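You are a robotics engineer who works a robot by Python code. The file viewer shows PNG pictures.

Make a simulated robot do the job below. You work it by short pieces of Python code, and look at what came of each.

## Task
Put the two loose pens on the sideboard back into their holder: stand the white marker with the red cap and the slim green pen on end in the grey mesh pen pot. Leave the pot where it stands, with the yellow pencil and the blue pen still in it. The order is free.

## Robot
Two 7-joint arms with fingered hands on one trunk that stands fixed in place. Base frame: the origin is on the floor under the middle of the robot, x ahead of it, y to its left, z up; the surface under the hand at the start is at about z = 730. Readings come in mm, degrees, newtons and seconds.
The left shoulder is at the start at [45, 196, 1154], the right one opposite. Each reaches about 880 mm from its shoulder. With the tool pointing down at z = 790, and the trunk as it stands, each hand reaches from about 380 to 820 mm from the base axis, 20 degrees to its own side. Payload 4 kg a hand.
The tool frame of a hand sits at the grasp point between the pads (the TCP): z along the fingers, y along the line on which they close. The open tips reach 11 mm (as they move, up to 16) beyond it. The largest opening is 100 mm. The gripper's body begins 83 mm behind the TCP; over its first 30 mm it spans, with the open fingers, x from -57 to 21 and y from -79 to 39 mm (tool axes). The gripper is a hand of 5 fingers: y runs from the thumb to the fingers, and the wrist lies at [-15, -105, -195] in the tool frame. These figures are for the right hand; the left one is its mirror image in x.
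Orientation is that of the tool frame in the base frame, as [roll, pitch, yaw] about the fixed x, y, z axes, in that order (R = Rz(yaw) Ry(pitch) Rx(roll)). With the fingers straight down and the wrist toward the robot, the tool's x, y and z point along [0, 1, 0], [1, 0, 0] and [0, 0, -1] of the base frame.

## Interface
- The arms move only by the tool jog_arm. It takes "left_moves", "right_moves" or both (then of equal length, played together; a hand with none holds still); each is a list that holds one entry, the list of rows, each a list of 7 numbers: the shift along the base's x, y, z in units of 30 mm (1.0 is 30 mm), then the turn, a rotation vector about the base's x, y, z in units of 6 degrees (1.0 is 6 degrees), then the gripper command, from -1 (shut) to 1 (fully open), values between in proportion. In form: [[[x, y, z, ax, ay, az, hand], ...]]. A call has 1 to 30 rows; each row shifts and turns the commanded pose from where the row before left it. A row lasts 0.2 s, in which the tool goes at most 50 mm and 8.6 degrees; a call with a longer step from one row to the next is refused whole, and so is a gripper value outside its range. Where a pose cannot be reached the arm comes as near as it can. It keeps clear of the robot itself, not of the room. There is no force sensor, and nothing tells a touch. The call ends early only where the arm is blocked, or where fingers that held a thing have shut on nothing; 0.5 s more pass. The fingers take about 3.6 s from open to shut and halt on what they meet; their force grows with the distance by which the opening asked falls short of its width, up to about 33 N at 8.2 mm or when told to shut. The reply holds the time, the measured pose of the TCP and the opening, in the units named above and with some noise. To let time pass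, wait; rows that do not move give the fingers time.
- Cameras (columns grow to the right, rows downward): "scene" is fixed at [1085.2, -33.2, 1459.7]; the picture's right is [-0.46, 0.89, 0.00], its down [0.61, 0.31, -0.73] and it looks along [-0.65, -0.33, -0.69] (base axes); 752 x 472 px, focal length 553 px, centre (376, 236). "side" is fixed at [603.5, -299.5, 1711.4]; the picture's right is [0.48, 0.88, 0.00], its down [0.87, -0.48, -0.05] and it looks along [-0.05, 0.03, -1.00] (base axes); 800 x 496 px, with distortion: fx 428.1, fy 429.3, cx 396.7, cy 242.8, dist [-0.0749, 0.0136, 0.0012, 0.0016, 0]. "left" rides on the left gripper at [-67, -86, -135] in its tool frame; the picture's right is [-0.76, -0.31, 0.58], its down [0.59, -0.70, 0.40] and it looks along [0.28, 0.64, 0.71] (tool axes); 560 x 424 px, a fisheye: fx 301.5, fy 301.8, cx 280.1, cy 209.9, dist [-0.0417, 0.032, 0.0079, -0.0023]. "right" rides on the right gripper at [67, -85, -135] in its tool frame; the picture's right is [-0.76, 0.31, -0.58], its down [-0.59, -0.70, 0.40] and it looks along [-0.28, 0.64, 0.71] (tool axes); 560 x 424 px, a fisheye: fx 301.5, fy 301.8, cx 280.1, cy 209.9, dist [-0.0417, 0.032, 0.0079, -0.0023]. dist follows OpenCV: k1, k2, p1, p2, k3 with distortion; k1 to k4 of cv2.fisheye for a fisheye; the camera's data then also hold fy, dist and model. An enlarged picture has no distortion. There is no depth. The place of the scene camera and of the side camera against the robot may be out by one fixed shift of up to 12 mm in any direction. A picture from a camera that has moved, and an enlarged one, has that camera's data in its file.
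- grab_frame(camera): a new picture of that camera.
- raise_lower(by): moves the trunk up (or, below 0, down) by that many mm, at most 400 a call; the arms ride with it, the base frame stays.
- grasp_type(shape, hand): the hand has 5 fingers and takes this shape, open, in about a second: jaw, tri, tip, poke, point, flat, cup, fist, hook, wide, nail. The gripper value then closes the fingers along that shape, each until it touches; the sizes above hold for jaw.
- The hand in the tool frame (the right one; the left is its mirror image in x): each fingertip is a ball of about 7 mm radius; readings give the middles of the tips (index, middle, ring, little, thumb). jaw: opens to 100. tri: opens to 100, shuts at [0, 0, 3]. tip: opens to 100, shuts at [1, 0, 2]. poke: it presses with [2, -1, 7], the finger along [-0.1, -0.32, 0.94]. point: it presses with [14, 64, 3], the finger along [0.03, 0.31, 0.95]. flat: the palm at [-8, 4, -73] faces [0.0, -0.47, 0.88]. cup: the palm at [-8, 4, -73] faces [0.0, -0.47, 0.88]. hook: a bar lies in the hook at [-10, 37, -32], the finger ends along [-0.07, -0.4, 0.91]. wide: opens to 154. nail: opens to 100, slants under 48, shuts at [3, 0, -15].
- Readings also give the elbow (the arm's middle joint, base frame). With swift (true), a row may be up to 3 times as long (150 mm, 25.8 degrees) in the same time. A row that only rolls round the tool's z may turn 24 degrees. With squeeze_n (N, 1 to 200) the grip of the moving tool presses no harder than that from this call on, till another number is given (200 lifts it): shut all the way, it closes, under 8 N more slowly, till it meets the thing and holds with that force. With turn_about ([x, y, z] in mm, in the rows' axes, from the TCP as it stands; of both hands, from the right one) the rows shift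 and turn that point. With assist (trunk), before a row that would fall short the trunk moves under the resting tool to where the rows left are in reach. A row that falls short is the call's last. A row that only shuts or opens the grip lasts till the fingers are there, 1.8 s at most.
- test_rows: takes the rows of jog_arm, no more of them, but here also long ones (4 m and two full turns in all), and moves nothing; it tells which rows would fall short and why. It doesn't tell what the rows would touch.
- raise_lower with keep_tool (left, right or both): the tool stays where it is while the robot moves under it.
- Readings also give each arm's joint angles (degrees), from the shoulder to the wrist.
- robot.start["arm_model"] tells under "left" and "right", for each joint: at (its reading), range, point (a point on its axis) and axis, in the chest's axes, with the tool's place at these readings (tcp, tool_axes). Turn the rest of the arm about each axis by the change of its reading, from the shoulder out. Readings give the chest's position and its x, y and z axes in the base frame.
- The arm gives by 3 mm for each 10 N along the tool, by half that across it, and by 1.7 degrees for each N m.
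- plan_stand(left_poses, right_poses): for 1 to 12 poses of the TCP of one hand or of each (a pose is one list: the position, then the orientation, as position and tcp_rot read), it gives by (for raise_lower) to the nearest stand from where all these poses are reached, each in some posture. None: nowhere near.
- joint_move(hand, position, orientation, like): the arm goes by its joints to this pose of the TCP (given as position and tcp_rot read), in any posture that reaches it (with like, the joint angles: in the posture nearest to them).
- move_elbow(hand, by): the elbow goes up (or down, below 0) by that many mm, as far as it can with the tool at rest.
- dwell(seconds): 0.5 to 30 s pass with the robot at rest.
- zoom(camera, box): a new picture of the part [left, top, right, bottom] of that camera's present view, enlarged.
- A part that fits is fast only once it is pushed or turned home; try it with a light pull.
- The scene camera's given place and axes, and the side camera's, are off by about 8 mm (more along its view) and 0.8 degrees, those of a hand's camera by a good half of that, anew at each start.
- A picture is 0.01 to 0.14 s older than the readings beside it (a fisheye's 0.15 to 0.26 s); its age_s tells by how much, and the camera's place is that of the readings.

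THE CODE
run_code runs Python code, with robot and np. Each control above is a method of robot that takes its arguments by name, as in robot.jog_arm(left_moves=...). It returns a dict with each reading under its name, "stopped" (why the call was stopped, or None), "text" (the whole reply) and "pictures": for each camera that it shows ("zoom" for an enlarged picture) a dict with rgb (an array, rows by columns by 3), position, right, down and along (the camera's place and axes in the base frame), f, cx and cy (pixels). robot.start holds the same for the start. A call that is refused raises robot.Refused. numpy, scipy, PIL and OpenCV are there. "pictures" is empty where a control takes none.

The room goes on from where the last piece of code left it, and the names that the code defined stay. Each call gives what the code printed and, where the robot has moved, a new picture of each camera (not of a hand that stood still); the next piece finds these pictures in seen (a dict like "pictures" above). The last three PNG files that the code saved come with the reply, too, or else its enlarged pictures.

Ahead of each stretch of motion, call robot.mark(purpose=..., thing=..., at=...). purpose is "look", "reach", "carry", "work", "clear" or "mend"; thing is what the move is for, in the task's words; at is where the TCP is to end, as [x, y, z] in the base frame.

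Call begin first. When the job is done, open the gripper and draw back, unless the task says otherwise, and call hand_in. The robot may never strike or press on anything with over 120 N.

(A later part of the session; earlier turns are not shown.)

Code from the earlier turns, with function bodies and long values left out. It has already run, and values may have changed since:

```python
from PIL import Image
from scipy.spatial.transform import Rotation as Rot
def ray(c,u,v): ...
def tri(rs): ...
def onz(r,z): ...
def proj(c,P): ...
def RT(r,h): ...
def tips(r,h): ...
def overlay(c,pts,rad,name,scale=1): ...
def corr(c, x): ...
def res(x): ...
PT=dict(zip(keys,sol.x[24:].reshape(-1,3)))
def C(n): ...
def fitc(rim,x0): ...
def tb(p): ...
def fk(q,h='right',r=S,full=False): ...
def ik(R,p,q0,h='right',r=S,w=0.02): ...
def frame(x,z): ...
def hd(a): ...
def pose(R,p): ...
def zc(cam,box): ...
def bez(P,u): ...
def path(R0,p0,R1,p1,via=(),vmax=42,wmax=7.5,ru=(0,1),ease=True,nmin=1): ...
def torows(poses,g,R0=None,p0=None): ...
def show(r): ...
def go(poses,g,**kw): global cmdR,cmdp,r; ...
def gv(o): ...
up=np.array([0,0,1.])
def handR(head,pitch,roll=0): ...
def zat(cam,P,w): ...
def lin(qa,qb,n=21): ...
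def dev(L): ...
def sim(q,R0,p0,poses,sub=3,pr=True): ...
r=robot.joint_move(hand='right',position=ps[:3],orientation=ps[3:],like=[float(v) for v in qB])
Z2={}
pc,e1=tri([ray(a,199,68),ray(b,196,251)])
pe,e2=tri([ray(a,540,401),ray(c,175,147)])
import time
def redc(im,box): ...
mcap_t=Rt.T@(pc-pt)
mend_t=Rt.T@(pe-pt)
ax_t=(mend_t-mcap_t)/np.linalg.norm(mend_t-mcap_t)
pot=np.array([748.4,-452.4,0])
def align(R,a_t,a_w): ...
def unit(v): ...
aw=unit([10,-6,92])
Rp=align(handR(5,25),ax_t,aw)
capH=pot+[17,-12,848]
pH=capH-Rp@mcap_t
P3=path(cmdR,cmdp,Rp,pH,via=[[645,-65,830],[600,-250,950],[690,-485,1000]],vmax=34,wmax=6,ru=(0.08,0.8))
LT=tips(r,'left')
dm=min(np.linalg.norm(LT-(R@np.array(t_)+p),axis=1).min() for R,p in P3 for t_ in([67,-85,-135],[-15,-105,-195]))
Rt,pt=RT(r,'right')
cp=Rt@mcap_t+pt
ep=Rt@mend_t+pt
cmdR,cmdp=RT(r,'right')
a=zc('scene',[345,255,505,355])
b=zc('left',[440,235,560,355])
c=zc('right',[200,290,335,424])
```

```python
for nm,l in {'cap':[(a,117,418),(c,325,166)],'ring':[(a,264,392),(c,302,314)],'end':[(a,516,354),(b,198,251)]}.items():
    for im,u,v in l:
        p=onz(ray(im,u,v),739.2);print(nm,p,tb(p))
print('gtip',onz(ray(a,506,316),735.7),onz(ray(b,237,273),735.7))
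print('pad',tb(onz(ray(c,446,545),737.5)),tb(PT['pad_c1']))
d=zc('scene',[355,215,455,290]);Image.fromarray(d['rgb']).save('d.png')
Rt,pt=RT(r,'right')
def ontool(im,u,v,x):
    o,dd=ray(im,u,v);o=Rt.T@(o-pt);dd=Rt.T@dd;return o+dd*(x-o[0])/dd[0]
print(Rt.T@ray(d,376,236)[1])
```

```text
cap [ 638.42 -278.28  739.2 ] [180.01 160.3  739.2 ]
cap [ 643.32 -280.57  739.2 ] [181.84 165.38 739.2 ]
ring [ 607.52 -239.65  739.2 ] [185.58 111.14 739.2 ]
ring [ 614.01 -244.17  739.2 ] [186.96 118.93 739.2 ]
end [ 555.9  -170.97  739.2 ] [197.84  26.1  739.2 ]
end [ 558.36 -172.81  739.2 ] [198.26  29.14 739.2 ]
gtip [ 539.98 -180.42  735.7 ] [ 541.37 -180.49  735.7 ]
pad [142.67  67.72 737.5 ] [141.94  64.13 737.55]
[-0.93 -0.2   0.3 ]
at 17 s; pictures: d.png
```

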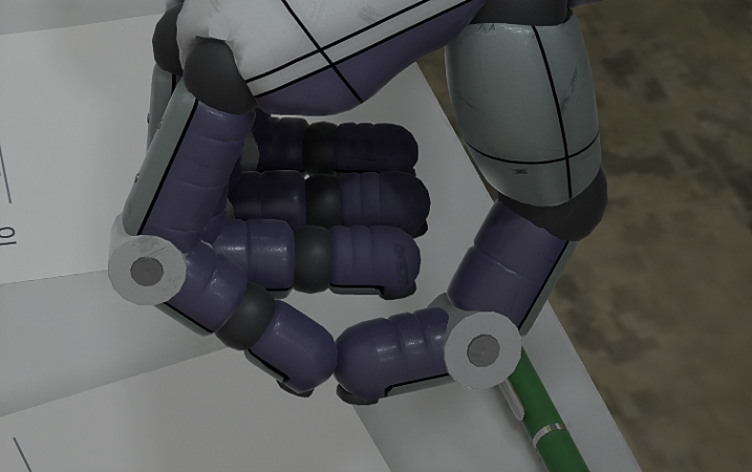

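```python
mc=np.array([639.6,-279.0,739.4]);me=np.array([555.9,-170.4,739.0]);md=me-mc;md[2]=0;md=unit(md)
mg=me-26*md;print(mg,tb(mg))
robot.mark(purpose='mend',thing='white marker with the red cap',at=[float(v) for v in mg+[0,0,2.5]])
r=robot.grasp_type(shape='tri',hand='right');show(r)
cmdR,cmdp=RT(r,'right')
th=np.radians(7)
Rm_=frame(md*np.cos(th)-up*np.sin(th),-up*np.cos(th)-md*np.sin(th))
pg=mg-Rm_@np.array([0,0,3.]);ph=pg+[0,0,36]+8*md
P4=path(cmdR,cmdp,Rm_,ph,via=[[575,-190,870]],ru=(0,0.85),vmax=30)
print(len(P4),robot.test_rows(right_moves=[torows(P4+[(Rm_,pg)],gv(30))])['text'])
q=sim(np.array(r['right_joint angles']),cmdR,cmdp,P4+[(Rm_,pg)])
d=zc('scene',[335,205,475,300]);overlay(d,tips(r,'right'),7,'d.png')
```

```text
[ 571.77 -190.99  739.  ] [194.84  51.48 739.  ]
stopped None clock 18.0
right_position [642.9, -233.6, 907.1]
right_tcp_rot [170.5, -26.5, 35.3]
right_opening 95.3
right_fingertips [[8.2, 53.8, 0.2], [-8.7, 48.8, 4.2], [-24.7, -17.2, -41.0], [-33.4, -16.0, -49.1], [0.8, -56.5, 2.8]]
right_joint angles [44.8, 31.1, -36.0, 103.7, 1.2, -94.5, 95.0]
right_elbow [257.5, -356.3, 938.3]
chest position [25.3, 0.1, 1155.3]
16 every row is in reach
right fingertips at the last pose, as now bent (base frame): [[610.0, -152.0, 742.0], [617.0, -169.0, 739.0], [570.0, -217.0, 787.0], [576.0, -223.0, 796.0], [527.0, -225.0, 740.0]]
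[ 639. -231.  905.] [ 44.  32. -36. 105.   2. -93.  93.] 0.0 dq 2.0 elb [ 254. -363.  938.] wr [ 485. -178. 1055.]
[ 633. -227.  901.] [ 44.  34. -37. 107.   5. -91.  90.] 0.0 dq 4.0 elb [ 248. -374.  939.] wr [ 476. -183. 1052.]
[ 625. -222.  896.] [ 43.  37. -38. 109.   7. -87.  85.] 0.0 dq 5.0 elb [ 240. -386.  943.] wr [ 467. -190. 1048.]
[ 618. -217.  890.] [ 42.  39. -39. 110.  11. -84.  80.] 0.0 dq 5.0 elb [ 233. -398.  947.] wr [ 460. -197. 1044.]
[ 611. -213.  883.] [ 42.  41. -40. 111.  14. -80.  75.] 0.0 dq 5.0 elb [ 227. -408.  953.] wr [ 454. -204. 1040.]
[ 604. -209.  876.] [ 42.  44. -41. 111.  17. -76.  69.] 0.0 dq 6.0 elb [ 222. -418.  959.] wr [ 451. -211. 1037.]
[ 598. -205.  869.] [ 42.  45. -43. 111.  21. -72.  63.] 0.0 dq 6.0 elb [ 218. -426.  965.] wr [ 449. -217. 1033.]
[ 593. -202.  861.] [ 43.  47. -44. 111.  25. -69.  57.] 0.0 dq 7.0 elb [ 216. -433.  971.] wr [ 449. -224. 1029.]
[ 588. -198.  853.] [ 44.  48. -46. 110.  29. -66.  49.] 0.0 dq 7.0 elb [ 215. -438.  977.] wr [ 451. -229. 1025.]
[ 584. -195.  844.] [ 45.  49. -48. 109.  33. -63.  42.] 0.0 dq 8.0 elb [ 216. -441.  983.] wr [ 454. -234. 1021.]
[ 580. -193.  835.] [ 46.  50. -50. 108.  38. -60.  34.] 0.0 dq 8.0 elb [ 218. -444.  988.] wr [ 459. -238. 1016.]
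[ 576. -191.  826.] [ 48.  50. -52. 106.  43. -58.  25.] 0.0 dq 9.0 elb [ 221. -444.  993.] wr [ 465. -241. 1011.]
[ 573. -189.  816.] [ 49.  50. -54. 104.  48. -57.  16.] 0.0 dq 9.0 elb [ 225. -443.  996.] wr [ 473. -243. 1006.]
[ 571. -187.  805.] [ 51.  50. -56. 102.  52. -57.   7.] 0.0 dq 9.0 elb [ 231. -441.  998.] wr [ 481. -244. 1000.]
[ 568. -185.  788.] [ 50.  49. -57. 101.  51. -55.   6.] 0.0 dq 2.0 elb [ 228. -438.  992.] wr [ 479. -242.  983.]
[ 567. -184.  778.] [ 49.  49. -57. 100.  50. -54.   6.] 0.0 dq 1.0 elb [ 227. -437.  988.] wr [ 478. -242.  973.]
[ 572. -191.  742.] [ 47.  47. -59.  95.  50. -49.   4.] 0.0 dq 5.0 elb [ 225. -430.  977.] wr [ 483. -248.  937.]
at 18 s; pictures: scene, right, side, d.png
```

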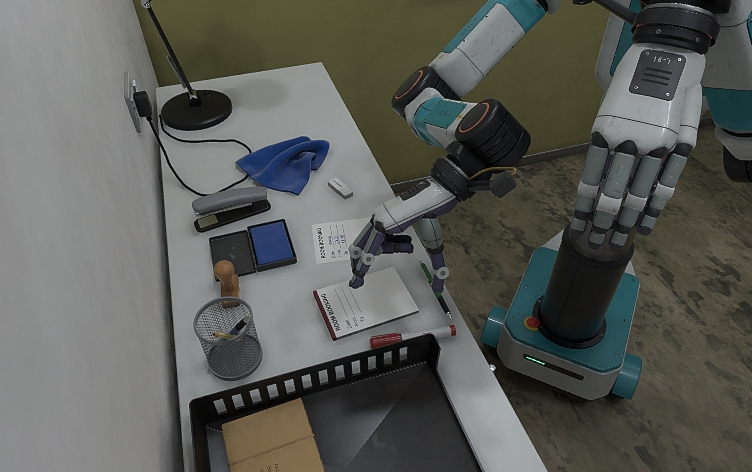

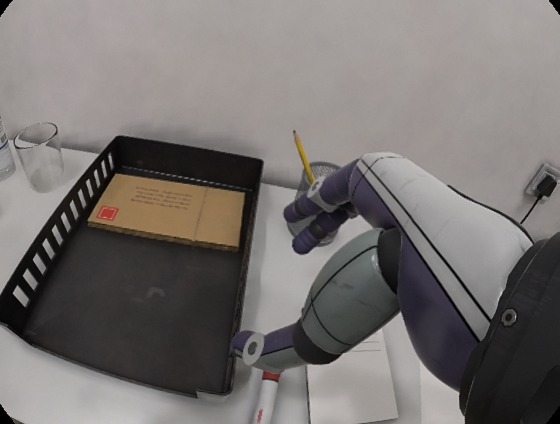

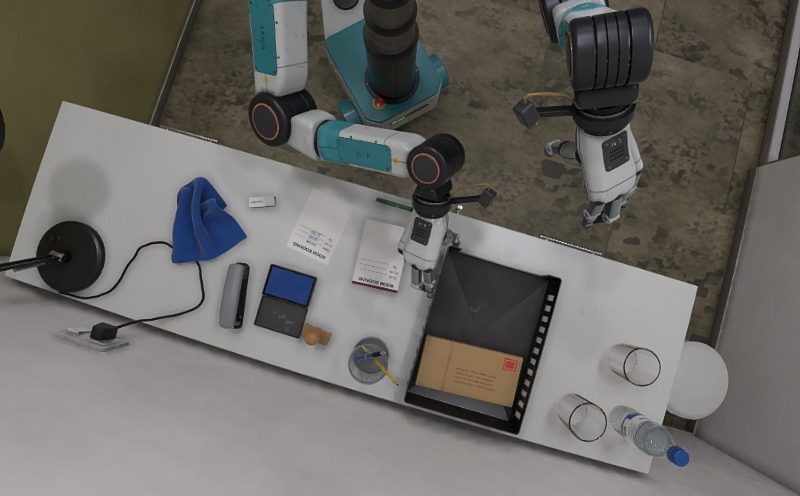

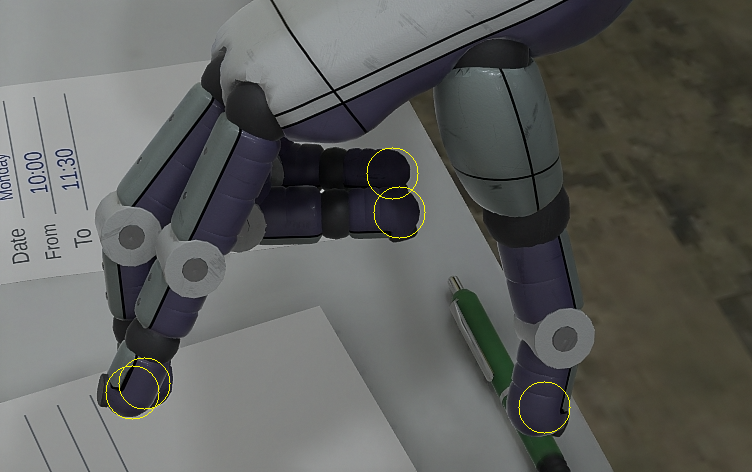

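```python
Rt,pt=RT(r,'right')
for nm,u,v,x in[('iPIP',196,269,19),('mPIP',131,237,0),('rPIP',238,226,-24),('iMCP',253,108,13),('tIP',565,340,9),('tMCP',527,215,3),('iDIP',152,338,8)]: print(nm,ontool(d,u,v,x))
def handpts(o):
    f=o/100
    return [([6,7+o/2,2],7.5),([-11,7+o/2,4],7.5),([0,-7.5-o/2,3],8),([10,34+12*f,-38],10),([-10,42+10*f,-38],10.5),([-10,20+35*f,-10],8),([-9,15,-80],12),([13,12,-78],12),
            ([-28,22,-40],10),([-28,5,-80],12),([-46,10,-48],9.5),([-47,-5,-80],11),([-25,-17,-41],8),([-34,-16,-49],8),([-45,-40,-105],13),([0,-25-38*f,-15],10)]
def traydist(P):
    s,t,z=tb(P);ds=[]
    for lo,hi in(([229,79.5,730],[233,425,794]),([229,79.5,730],[258,83,794])):
        q_=np.array([s,t,z]);ds.append(np.linalg.norm(q_-np.clip(q_,lo,hi)))
    return min(ds)
mg=me-25*md;pg=mg-Rm_@np.array([0,0,3.]);ph=pg+[0,0,32]+6*md
P4=path(cmdR,cmdp,Rm_,ph,via=[[568,-185,875]],ru=(0,0.85),vmax=30)
G4=[np.interp(i+1,[0,12],[95,30]) for i in range(len(P4))]
for (R,p),o in zip(P4+[(Rm_,pg)],G4+[30]):
    ds=[traydist(R@np.array(c_)+p)-rr for c_,rr in handpts(o+6)];print(p.round(0),round(o),np.argmin(ds),round(min(ds),1))
```

```text
iPIP [ 19.    41.95 -37.36]
mPIP [  0.    56.6  -38.65]
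rPIP [-24.    25.67 -35.23]
iMCP [ 13.    30.64 -77.94]
tIP [  9.   -57.35 -19.23]
tMCP [  3.   -44.7  -50.71]
iDIP [  8.    49.98 -14.57]
[ 639. -231.  905.] 90 2 92.1
[ 632. -226.  902.] 84 2 89.0
[ 623. -221.  897.] 79 2 86.1
[ 615. -216.  891.] 73 2 84.1
[ 608. -211.  885.] 68 2 82.6
[ 601. -207.  878.] 62 1 80.8
[ 595. -203.  871.] 57 1 72.8
[ 589. -199.  863.] 52 1 64.2
[ 585. -196.  854.] 46 1 55.0
[ 580. -193.  845.] 41 1 45.3
[ 577. -191.  835.] 35 1 35.2
[ 574. -189.  825.] 30 1 26.0
[ 571. -187.  814.] 30 1 18.0
[ 569. -186.  803.] 30 1 14.3
[ 568. -185.  784.] 30 5 14.3
[ 567. -185.  774.] 30 5 14.5
[ 571. -190.  742.] 30 8 5.6
at 18 s; pictures: none, as the robot has not moved
```

```python
th=np.radians(8)
Rm_=frame(md*np.cos(th)-up*np.sin(th),-up*np.cos(th)-md*np.sin(th))
mg=me-23*md;pg=mg-Rm_@np.array([0,0,3.]);ph=pg+[0,0,30]+5*md
P4=path(cmdR,cmdp,Rm_,ph,via=[[566,-182,875]],ru=(0,0.85),vmax=30)
G4=[gv(np.interp(i+1,[0,12],[95,30])) for i in range(len(P4))]
go(P4,G4,squeeze_n=200)
if 'out of reach' in r['text']: print(r['text'])
T=tips(r,'right');print(T)
a=zat('scene',mg+[0,0,25],140);b=zat('left',mg+[0,0,25],100);c=zat('right',mg+[0,0,15],220)
for n_,im in zip('abc',(a,b,c)): overlay(im,list(T[[0,1,4]])+[me],7,n_+'.png')
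```

```text
stopped None clock 21.8
right_position [567.3, -185.3, 772.6]
right_tcp_rot [-180.0, 7.9, 127.6]
right_opening 28.5
right_fingertips [[8.5, 22.2, 3.9], [-9.5, 21.8, 4.1], [-24.7, -17.2, -41.0], [-33.4, -16.0, -49.1], [-0.3, -22.6, 2.2]]
right_joint angles [48.6, 48.7, -58.3, 99.9, 48.8, -53.1, 6.9]
right_elbow [226.0, -435.6, 986.7]
chest position [25.2, 0.1, 1155.1]
err [ 0.67 -0.97  0.63] [ 0.08  0.06 -0.02]
[[ 580.08 -165.51  767.57]
 [ 590.66 -179.9   769.84]
 [ 565.16 -210.71  816.61]
 [ 570.69 -215.93  825.82]
 [ 549.76 -199.56  770.46]]
at 22 s; pictures: scene, right, side, a.png, b.png, c.png
```

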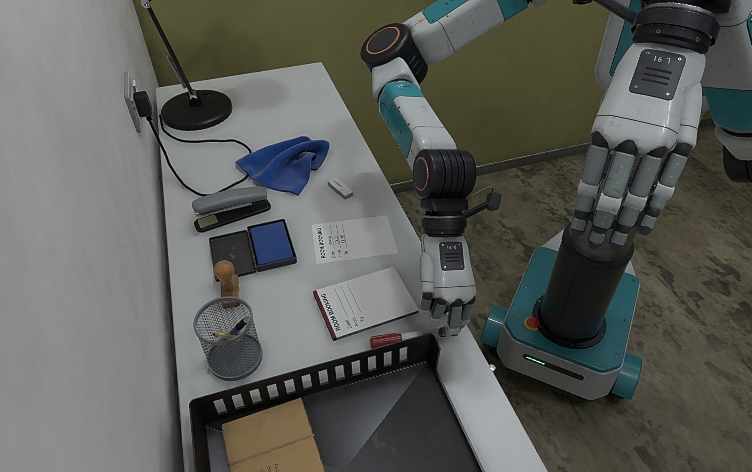

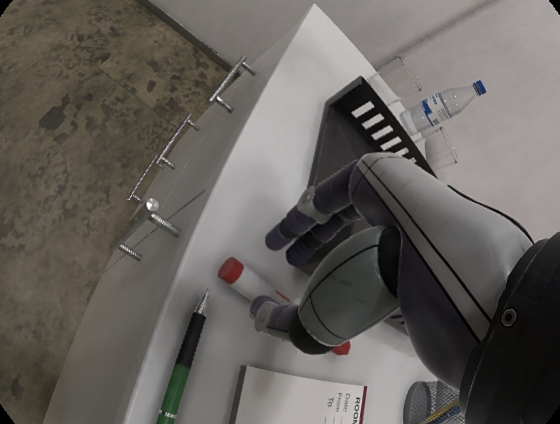

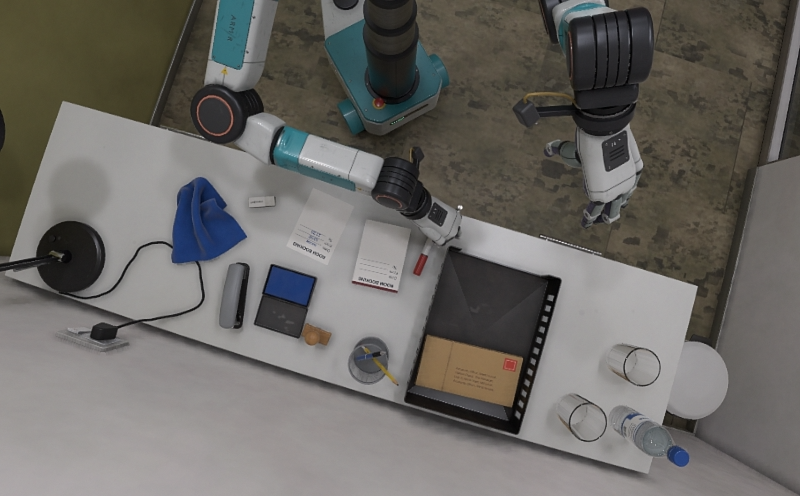

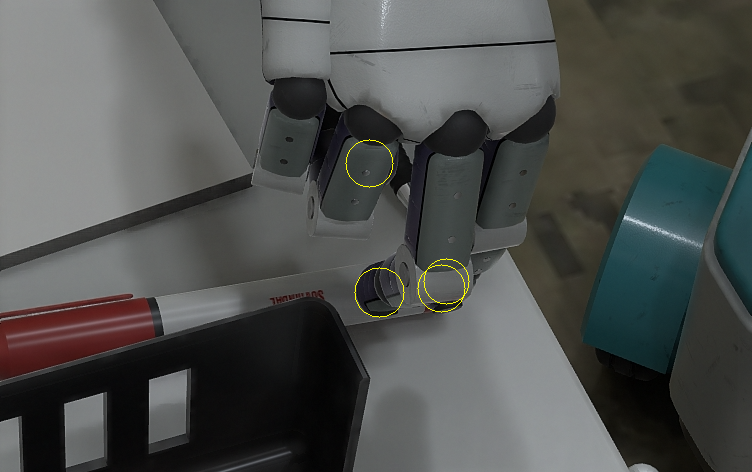

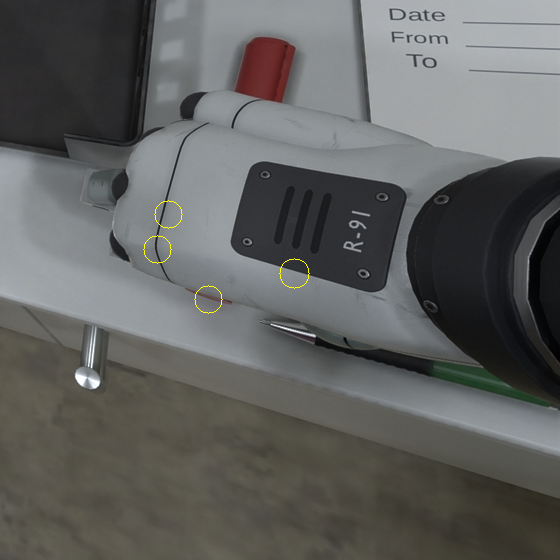

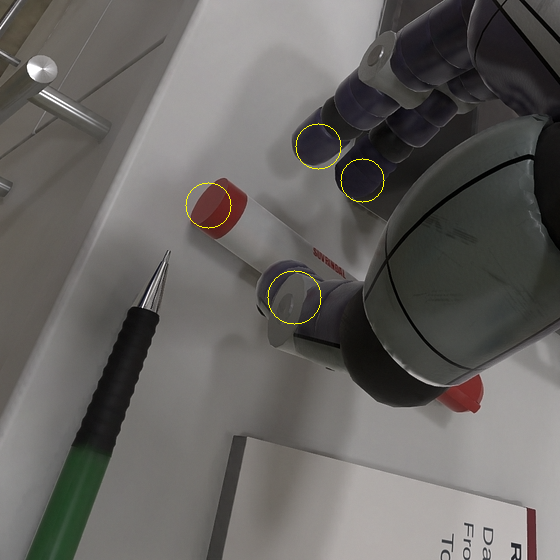

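```python
b2=zat('side',mg-30*md,134);overlay(b2,[mc,mc+45*md,mc+80*md],9.3,'b.png')
print('end',onz(ray(c,211,203),739),'cap',onz(ray(c,468,394),739.4),mc,me)
Rt,pt=RT(r,'right')
o,dd=ray(a,340,237);o=Rt.T@(o-pt);dd=Rt.T@dd
for z in(-24,-27,-30): print('ring knuckle edge',o+dd*(z-o[2])/dd[2])
```

```text
end [ 556.95 -170.28  739.  ] cap [ 638.37 -274.42  739.4 ] [ 639.6 -279.   739.4] [ 555.9 -170.4  739. ]
ring knuckle edge [-27.19  23.27 -24.  ]
ring knuckle edge [-28.44  25.56 -27.  ]
ring knuckle edge [-29.68  27.85 -30.  ]
at 22 s; pictures: b.png
```

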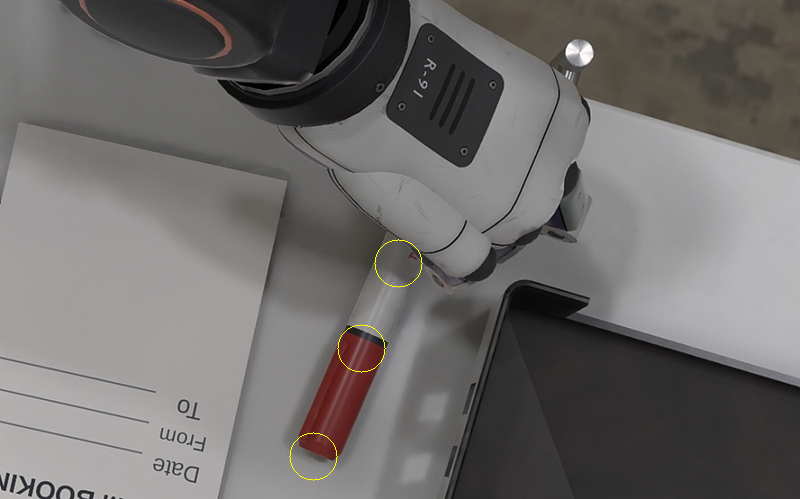

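```python
off=RT(r,'right')[1]-cmdp
th=np.radians(5.5)
Rm_=frame(md*np.cos(th)-up*np.sin(th),-up*np.cos(th)-md*np.sin(th))
mg2=mg+0.9*Rm_[:,1];mg2[2]=738.0
pg=mg2-Rm_@np.array([0,-0.3,3.1])-off
P5=path(cmdR,cmdp,Rm_,pg,vmax=12)
go(P5+[(Rm_,pg)]*2,[gv(30)]*len(P5)+[-1,-1],squeeze_n=7.5)
T=tips(r,'right');print(T)
a=zat('scene',mg+[0,0,10],126);c=zat('right',mg+[0,0,0],150)
for n_,im in zip('ac',(a,c)): Image.fromarray(im['rgb']).save(n_+'.png')
```

```text
stopped None clock 24.9
right_position [570.4, -187.0, 741.8]
right_tcp_rot [-179.9, 5.8, 127.7]
right_opening 10.5
right_fingertips [[9.1, 11.2, 2.9], [-8.1, 10.6, 3.6], [-22.6, -19.6, -49.9], [-30.7, -18.0, -58.3], [-0.2, -15.8, 2.9]]
right_joint angles [47.2, 47.1, -58.8, 94.6, 51.3, -49.1, 3.4]
right_elbow [226.9, -428.9, 978.4]
chest position [25.1, 0.2, 1155.1]
err [ 0.36 -0.32  1.34] [-0.3  -0.1   0.07]
[[ 573.9  -173.22  737.98]
 [ 583.93 -187.19  739.02]
 [ 565.62 -212.73  793.76]
 [ 571.31 -217.45  802.94]
 [ 558.19 -197.05  738.96]]
at 25 s; pictures: scene, right, side, a.png, c.png
```

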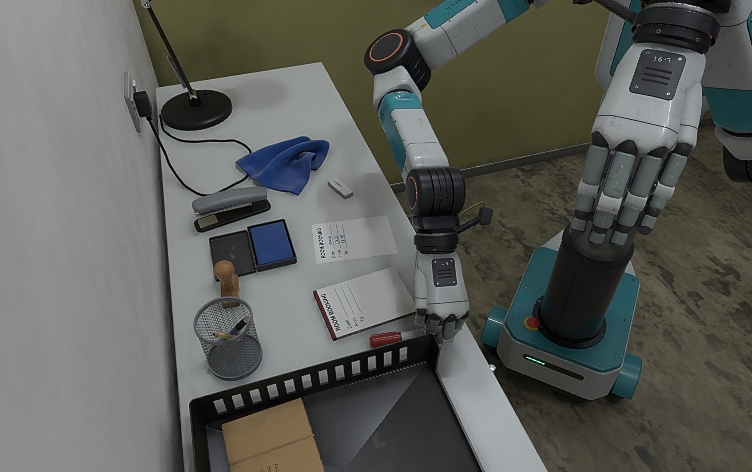

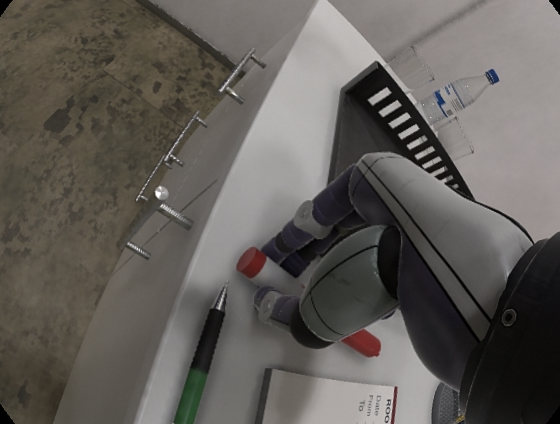

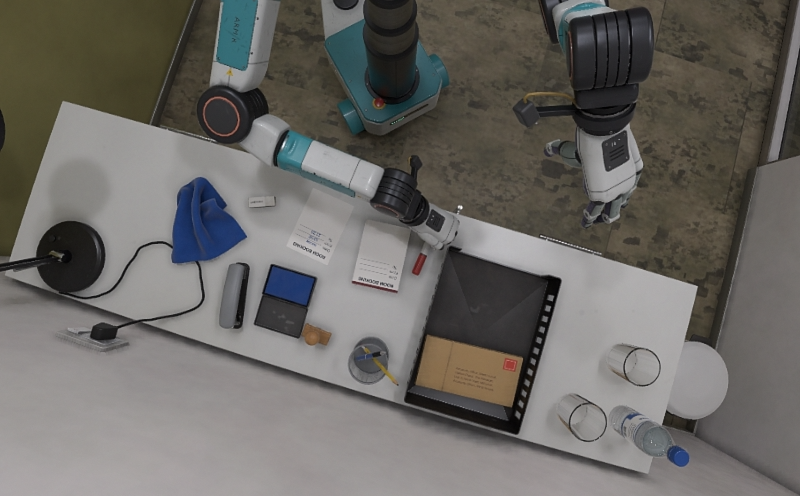

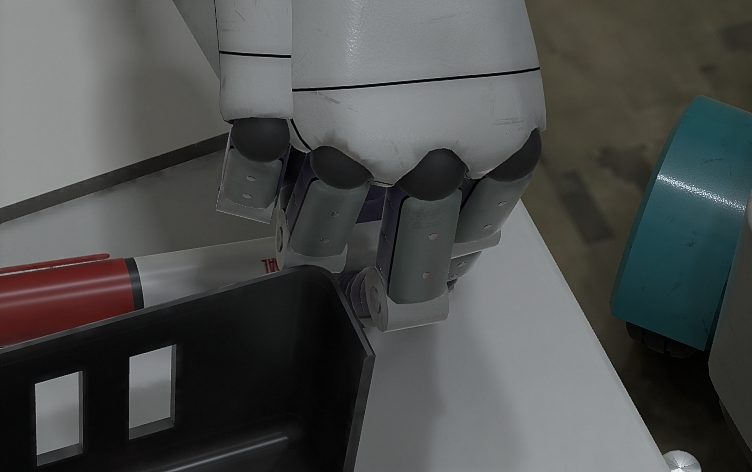

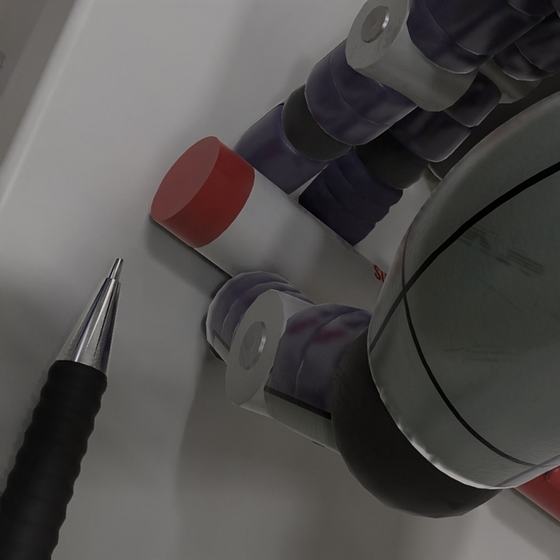

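```python
def hz(): return zc('right',[225,215,395,385])
h0=hz()
robot.mark(purpose='carry',thing='white marker with the red cap',at=[775,-468,865])
p0=cmdp.copy();sh=-Rm_[:,1]
go([(cmdR,p0),(cmdR,p0+[0,0,5]),(cmdR,p0+[0,0,13]+sh),(cmdR,p0+[0,0,21]+3*sh)],-1,squeeze_n=14)
h1=hz()
a=zat('scene',mg-40*md+[0,0,20],140)
Image.fromarray(np.hstack([h0['rgb'],h1['rgb']])).save('c.png');Image.fromarray(a['rgb']).save('a.png')
for h in(h0,h1): print(redc(h,[0,0,200,300]),redc(h,[300,300,560,560]))
```

```text
stopped None clock 26.2
right_position [569.0, -188.9, 761.6]
right_tcp_rot [-180.0, 5.7, 127.7]
right_opening 11.6
right_fingertips [[7.6, 10.4, 3.2], [-9.6, 10.4, 4.2], [-22.7, -19.9, -56.1], [-32.5, -17.7, -63.4], [-0.2, -15.8, 2.9]]
right_joint angles [48.0, 48.5, -58.0, 97.3, 52.1, -51.2, 4.3]
right_elbow [226.2, -436.7, 983.4]
chest position [25.4, 0.1, 1155.1]
err [ 1.33 -0.39  0.14] [-0.16 -0.12  0.08]
[  99.66  130.54 4699.  ] [ 430.49  386.37 7190.  ]
[ 104.39  127.12 4750.  ] [ 418.18  398.81 7454.  ]
at 26 s; pictures: scene, right, side, c.png, a.png
```

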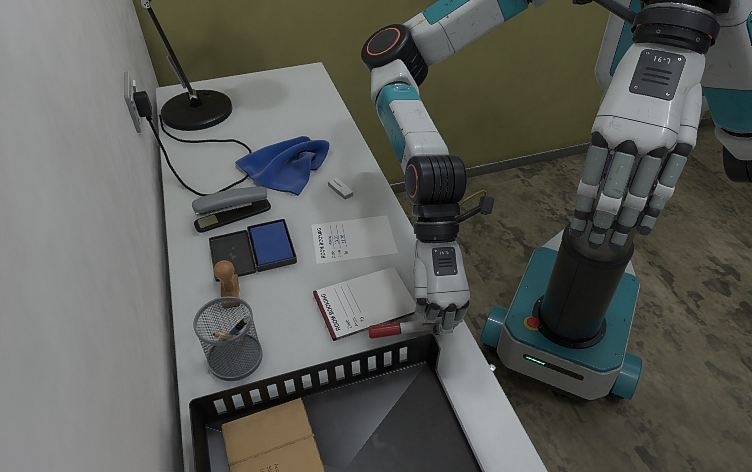

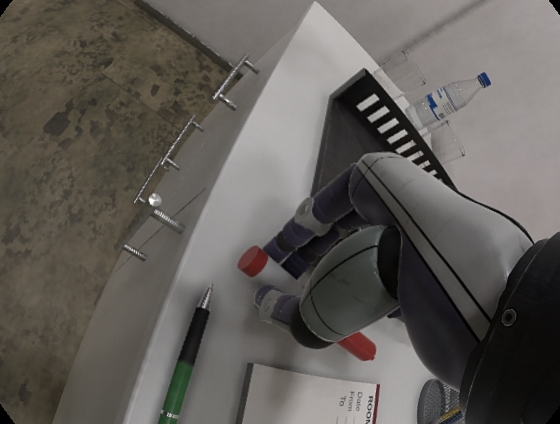

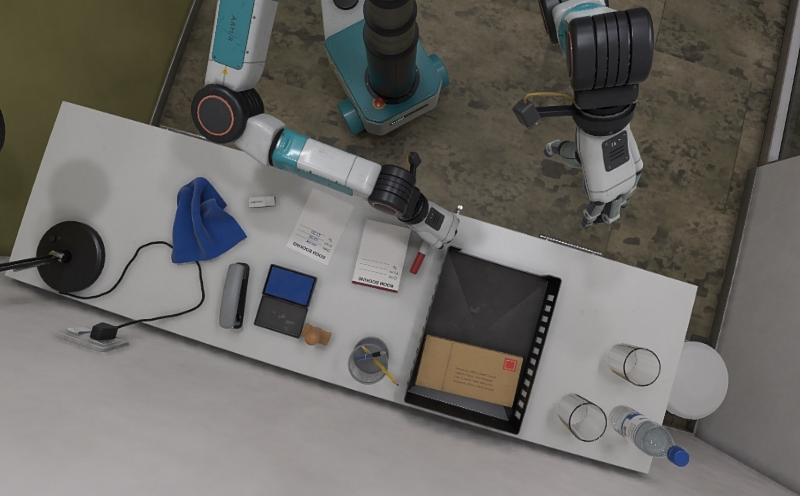

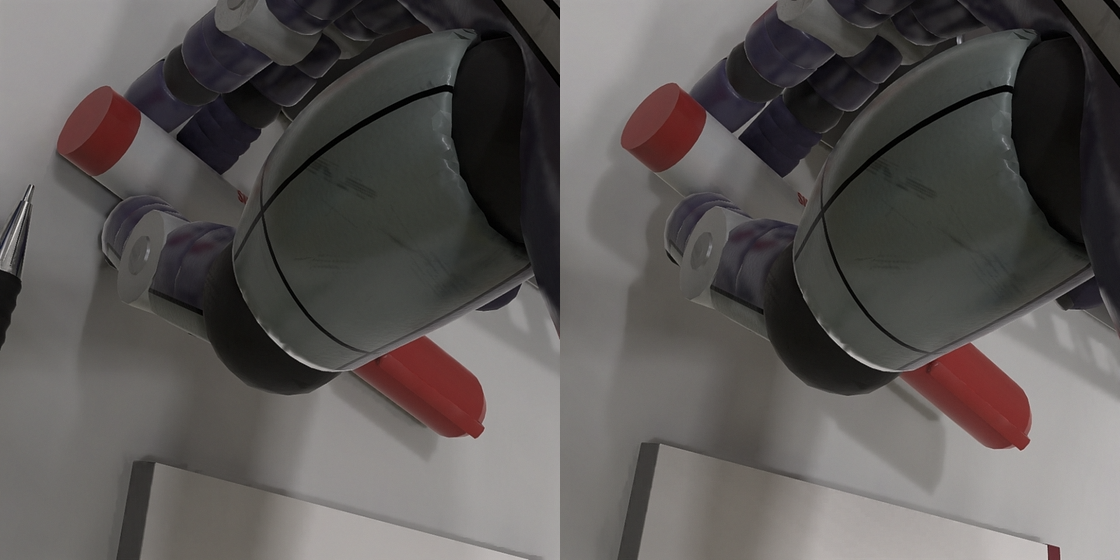

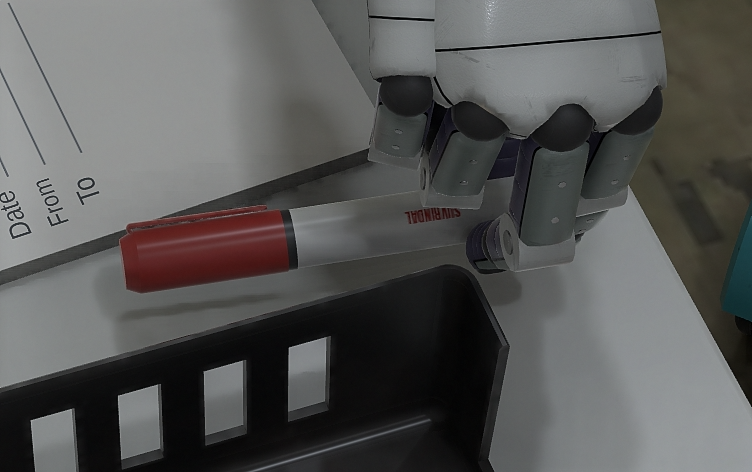

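```python
r=robot.dwell(seconds=1.5);show(r)
h2=hz()
a=zat('scene',mg-40*md+[0,0,20],140);b=zat('side',mg-40*md+[0,0,20],134)
Image.fromarray(np.hstack([h1['rgb'],h2['rgb']])).save('c.png');Image.fromarray(a['rgb']).save('a.png');Image.fromarray(b['rgb']).save('b.png')
for h in(h0,h1,h2): print(redc(h,[0,0,200,300]),redc(h,[300,300,560,560]))
```

```text
stopped None clock 27.7
right_position [568.9, -188.6, 761.4]
right_tcp_rot [-179.8, 5.8, 127.7]
right_opening 11.6
right_fingertips [[7.6, 10.4, 3.2], [-9.9, 9.9, 3.7], [-22.7, -19.9, -56.1], [-32.5, -17.7, -63.4], [-0.2, -15.8, 2.9]]
right_joint angles [48.0, 48.5, -58.0, 97.3, 52.2, -51.2, 4.2]
right_elbow [226.2, -436.7, 983.4]
chest position [25.4, 0.1, 1155.1]
[  99.66  130.54 4699.  ] [ 430.49  386.37 7190.  ]
[ 104.39  127.12 4750.  ] [ 418.18  398.81 7454.  ]
[ 104.21  129.65 4728.  ] [ 420.54  398.86 7618.  ]
at 28 s; pictures: scene, side, c.png, a.png, b.png
```

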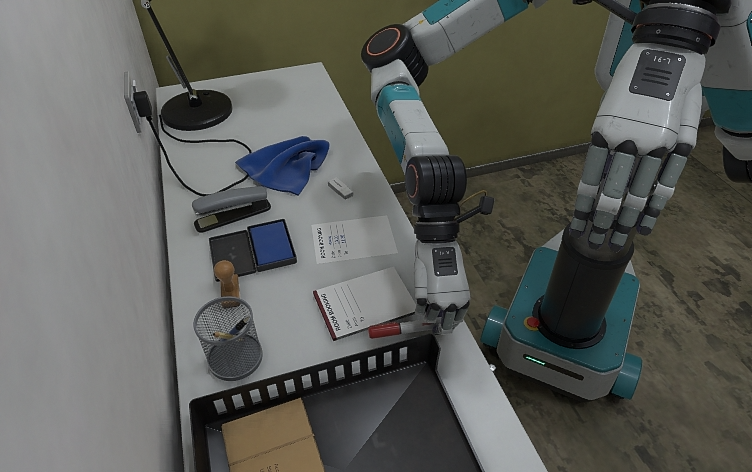

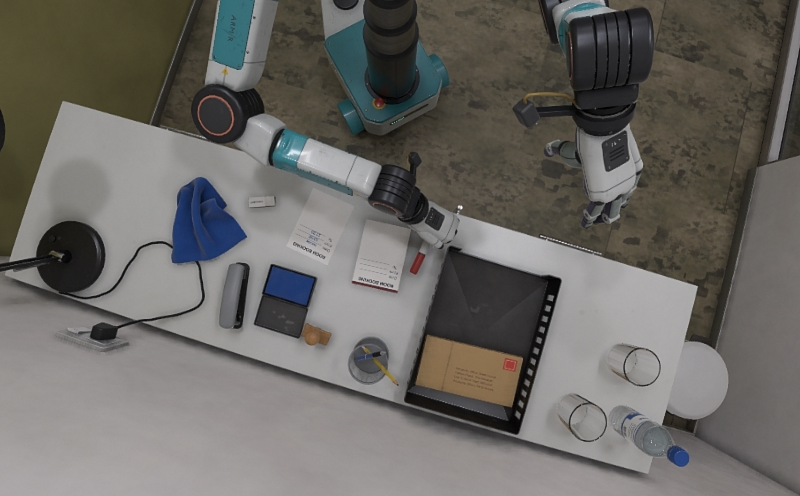

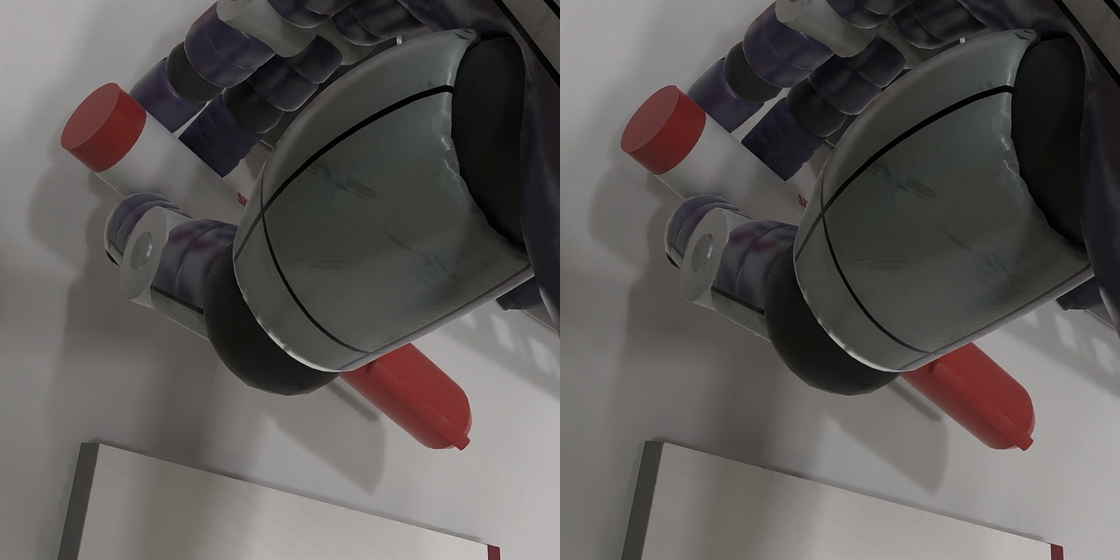

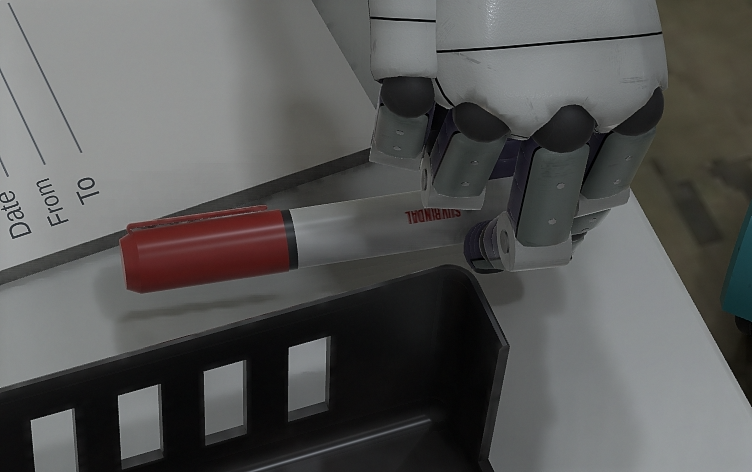

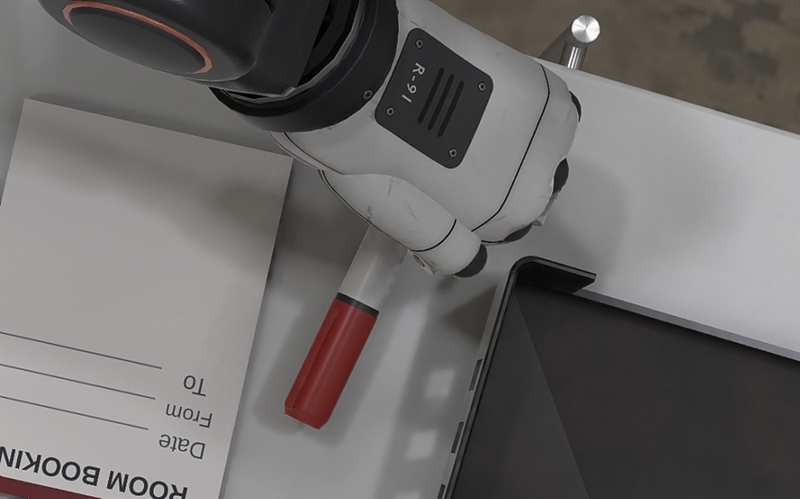

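```python
Rt,pt=RT(r,'right')
pc,e1=tri([ray(a,122,265),ray(b,302,421)]);pr_,e3=tri([ray(a,291,239),ray(b,358,303)])
print(pc,e1,pr_,e3,np.linalg.norm(pc-pr_))
mcap_t=Rt.T@(pc-pt);mring_t=Rt.T@(pr_-pt);mend_t=np.array([21.5,-2.3,0.6]);print(mcap_t,mring_t, mcap_t+(mring_t-mcap_t)/np.linalg.norm(mring_t-mcap_t)*137)
print(proj(h2,[Rt@mend_t+pt,pc]))
ax_t=unit(mend_t-mcap_t)
aw=unit([11,-5,92])
Rp=align(handR(15,14),ax_t,aw)
capH=pot+[18,-12,850];pH=capH-Rp@mcap_t
P3=path(cmdR,cmdp,Rp,pH,via=[[545,-210,830],[590,-330,950],[690,-480,1005]],vmax=36,wmax=8,ru=(0.03,0.85))
print(len(P3),pH)
for R,p in P3:
    cp=R@mcap_t+p
    ds=[traydist(R@np.array(c_)+p)-rr for c_,rr in handpts(14)+[(mcap_t+ax_t*k,10) for k in range(0,140,15)]]
    print(p.round(0),tb(p)[:2].round(0),'cap',cp.round(0),tb(cp)[:2].round(0),(cp-pot)[:2].round(0),round(min(ds)))
print(robot.test_rows(right_moves=[torows(P3+[(Rp,pH-aw*100)],-1)])['text'])
q=sim(np.array(r['right_joint angles']),cmdR,cmdp,P3+[(Rp,pH-aw*100)])
```

```text
[ 632.24 -283.12  755.14] [np.float64(0.2053856987839555), np.float64(0.20538569878381227)] [ 603.55 -243.67  756.64] [np.float64(0.006604159156156416), np.float64(0.006604159156183811)] 48.80922649792478
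[-112.31   -7.62   17.73] [-63.95  -6.22  11.3 ] [23.44 -3.69 -0.31]
[[ 92.9  127.22]
 [456.42 437.14]]
21 [ 777.48 -474.42  962.97]
[ 565. -192.  772.] [189.  48.] cap [ 627. -288.  764.] [165. 159.] [-121.  165.] 15
[ 563. -198.  783.] [184.  50.] cap [ 618. -297.  770.] [153. 159.] [-130.  156.] 20
[ 563. -207.  799.] [177.  56.] cap [ 609. -309.  777.] [137. 161.] [-140.  143.] 30
[ 564. -219.  815.] [170.  65.] cap [ 601. -322.  785.] [123. 165.] [-147.  130.] 44
[ 566. -232.  831.] [162.  77.] cap [ 595. -335.  793.] [109. 170.] [-153.  117.] 58
[ 571. -247.  847.] [155.  90.] cap [ 591. -349.  800.] [ 97. 177.] [-157.  104.] 75
[ 577. -263.  864.] [147. 106.] cap [ 590. -362.  808.] [ 86. 185.] [-159.   90.] 94
[ 584. -281.  880.] [140. 124.] cap [ 590. -375.  815.] [ 77. 194.] [-159.   77.] 111
[ 593. -300.  895.] [133. 143.] cap [ 592. -388.  823.] [ 70. 205.] [-156.   65.] 126
[ 603. -319.  910.] [126. 164.] cap [ 597. -399.  829.] [ 65. 216.] [-152.   53.] 140
[ 615. -339.  923.] [120. 186.] cap [ 603. -410.  836.] [ 62. 229.] [-145.   42.] 150
[ 627. -358.  936.] [115. 209.] cap [ 612. -420.  841.] [ 61. 242.] [-136.   32.] 158
[ 641. -377.  947.] [111. 232.] cap [ 623. -429.  847.] [ 62. 256.] [-125.   23.] 162
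[ 655. -396.  956.] [108. 255.] cap [ 636. -437.  852.] [ 66. 270.] [-112.   16.] 162
[ 670. -413.  964.] [107. 278.] cap [ 651. -443.  856.] [ 73. 285.] [-97.  10.] 158
[ 686. -430.  970.] [106. 301.] cap [ 668. -447.  859.] [ 81. 300.] [-80.   6.] 151
[ 702. -444.  974.] [108. 322.] cap [ 686. -449.  861.] [ 93. 315.] [-62.   3.] 142
[ 719. -456.  975.] [111. 343.] cap [ 706. -450.  862.] [107. 329.] [-42.   3.] 130
[ 745. -469.  974.] [120. 371.] cap [ 734. -459.  861.] [119. 356.] [-14.  -7.] 118
[ 767. -474.  968.] [132. 390.] cap [ 756. -464.  855.] [131. 375.] [  7. -12.] 105
[ 777. -474.  963.] [139. 397.] cap [ 766. -464.  850.] [138. 382.] [ 18. -12.] 97
every row is in reach
right fingertips at the last pose, as now bent (base frame): [[774.0, -480.0, 872.0], [770.0, -479.0, 854.0], [704.0, -465.0, 856.0], [696.0, -470.0, 849.0], [765.0, -454.0, 865.0]]
[ 565. -192.  772.] [ 48.  50. -57.  99.  53. -51.   5.] 0.0 dq 2.0 elb [ 221. -442.  989.] wr [ 478. -255.  966.]
[ 563. -198.  783.] [ 46.  52. -55. 101.  52. -49.  11.] 0.0 dq 5.0 elb [ 208. -452.  991.] wr [ 467. -268.  971.]
[ 563. -207.  799.] [ 42.  55. -51. 104.  51. -45.  17.] 0.0 dq 7.0 elb [ 192. -464.  994.] wr [ 454. -284.  976.]
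[ 564. -219.  815.] [ 39.  58. -48. 106.  50. -42.  24.] 0.0 dq 7.0 elb [ 176. -474.  998.] wr [ 443. -301.  982.]
[ 566. -232.  831.] [ 36.  60. -44. 108.  48. -38.  31.] 0.0 dq 7.0 elb [ 162. -483. 1002.] wr [ 433. -317.  986.]
[ 571. -247.  847.] [ 32.  62. -39. 108.  46. -35.  39.] 0.0 dq 7.0 elb [ 148. -489. 1005.] wr [ 425. -333.  991.]
[ 577. -263.  864.] [ 28.  63. -35. 109.  44. -33.  46.] 0.0 dq 8.0 elb [ 136. -494. 1006.] wr [ 419. -348.  995.]
[ 584. -281.  880.] [ 24.  63. -29. 109.  41. -31.  54.] 0.0 dq 7.0 elb [ 126. -495. 1004.] wr [ 415. -362.  999.]
[ 593. -300.  895.] [ 21.  62. -23. 108.  38. -30.  60.] 0.0 dq 7.0 elb [ 119. -494.  998.] wr [ 414. -375. 1002.]
[ 603. -319.  910.] [ 18.  60. -18. 107.  36. -30.  66.] 0.0 dq 6.0 elb [ 114. -490.  987.] wr [ 414. -386. 1005.]
[ 615. -339.  923.] [ 17.  58. -13. 106.  33. -31.  71.] 0.0 dq 5.0 elb [ 112. -482.  974.] wr [ 417. -396. 1007.]
[ 627. -358.  936.] [ 16.  54.  -9. 104.  31. -32.  75.] 0.0 dq 4.0 elb [ 115. -470.  958.] wr [ 422. -404. 1009.]
[ 641. -377.  947.] [ 17.  50.  -5. 102.  28. -34.  78.] 0.0 dq 4.0 elb [ 123. -456.  942.] wr [ 430. -410. 1010.]
[ 655. -396.  956.] [ 19.  45.  -2.  99.  25. -35.  82.] 0.0 dq 5.0 elb [ 135. -439.  926.] wr [ 441. -415. 1011.]
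[ 670. -413.  964.] [ 22.  40.   0.  96.  20. -37.  86.] 0.0 dq 5.0 elb [ 151. -419.  913.] wr [ 453. -417. 1012.]
[ 686. -430.  970.] [ 25.  35.   3.  93.  16. -38.  89.] 0.0 dq 5.0 elb [ 170. -396.  903.] wr [ 468. -417. 1012.]
[ 702. -444.  974.] [ 29.  30.   6.  90.  10. -39.  93.] 0.0 dq 6.0 elb [ 192. -372.  896.] wr [ 485. -415. 1011.]
[ 719. -456.  975.] [ 33.  25.   8.  85.   3. -40.  97.] 0.0 dq 7.0 elb [ 215. -345.  894.] wr [ 504. -410. 1010.]
[ 745. -469.  974.] [ 38.  24.   8.  77.   1. -36.  98.] 0.0 dq 8.0 elb [ 240. -339.  908.] wr [ 532. -418. 1008.]
[ 767. -474.  968.] [ 42.  23.   7.  69.   1. -33.  98.] 0.0 dq 8.0 elb [ 258. -336.  922.] wr [ 554. -423. 1001.]
[ 777. -474.  963.] [ 44.  23.   6.  66.   0. -31.  98.] 0.0 dq 4.0 elb [ 267. -333.  928.] wr [ 564. -423.  997.]
[ 766. -469.  864.] [ 39.  19.  10.  57.  -5. -17.  99.] 0.0 dq 14.0 elb [ 252. -313.  904.] wr [ 552. -418.  898.]
at 28 s; pictures: scene, side
```

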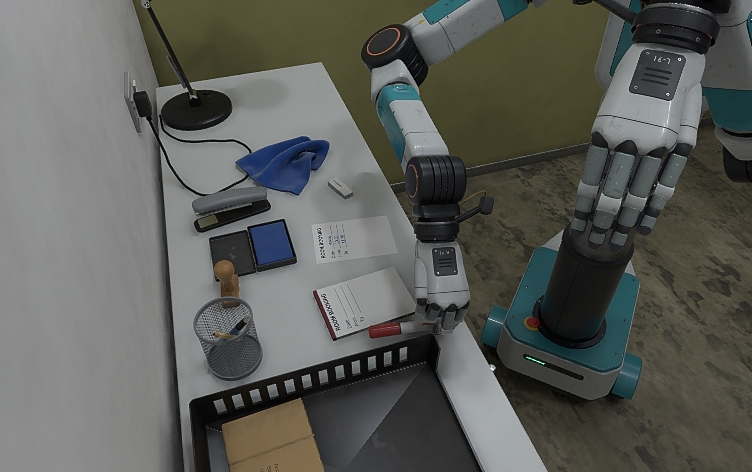

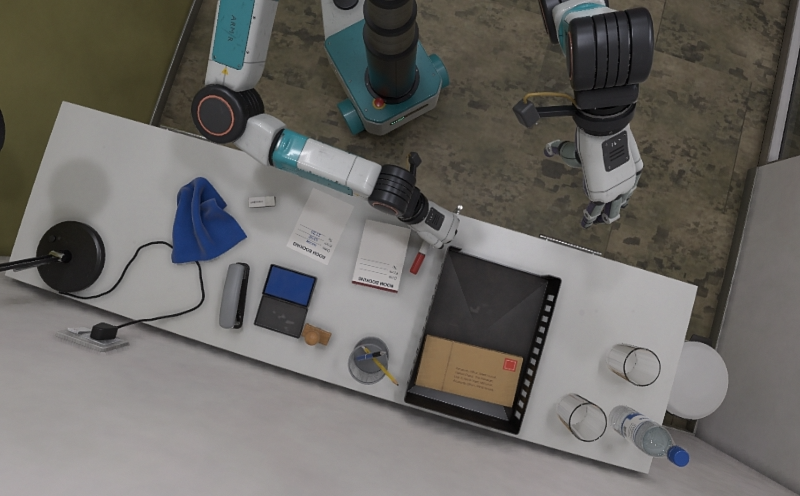

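```python
go(P3,-1)
if 'out of reach' in r['text']: print(r['text'])
h3=hz()
for h in(h2,h3): print(redc(h,[0,0,200,300]),redc(h,[300,300,560,560]))
Rt,pt=RT(r,'right');cp=Rt@mcap_t+pt;ep=Rt@mend_t+pt;print(cp,ep)
a=zat('scene',cp+[0,0,20],230);b=zat('left',cp+[0,0,10],130)
overlay(a,[cp,ep],9,'a.png');overlay(b,[cp,ep],9,'b.png');Image.fromarray(np.hstack([h2['rgb'],h3['rgb']])).save('c.png')
```

```text
stopped None clock 32.4
right_position [777.7, -475.4, 964.0]
right_tcp_rot [-169.4, -76.8, 4.4]
right_opening 11.7
right_fingertips [[6.7, 10.7, 3.3], [-10.3, 8.9, 4.2], [-22.7, -19.9, -56.1], [-32.5, -17.7, -63.4], [-0.5, -16.8, 3.0]]
right_joint angles [43.8, 23.2, 6.1, 65.5, 0.2, -30.2, 97.9]
right_elbow [267.2, -334.9, 927.7]
chest position [25.4, 0.1, 1155.3]
err [ 0.22 -0.98  1.03] [-0.03 -0.13  0.03]
[ 104.21  129.65 4728.  ] [ 420.54  398.86 7618.  ]
[ 101.45  135.67 4871.  ] [ 426.05  393.11 7638.  ]
[ 766.86 -465.45  851.  ] [ 782.57 -472.65  984.89]
at 32 s; pictures: scene, right, side, a.png, b.png, c.png
```

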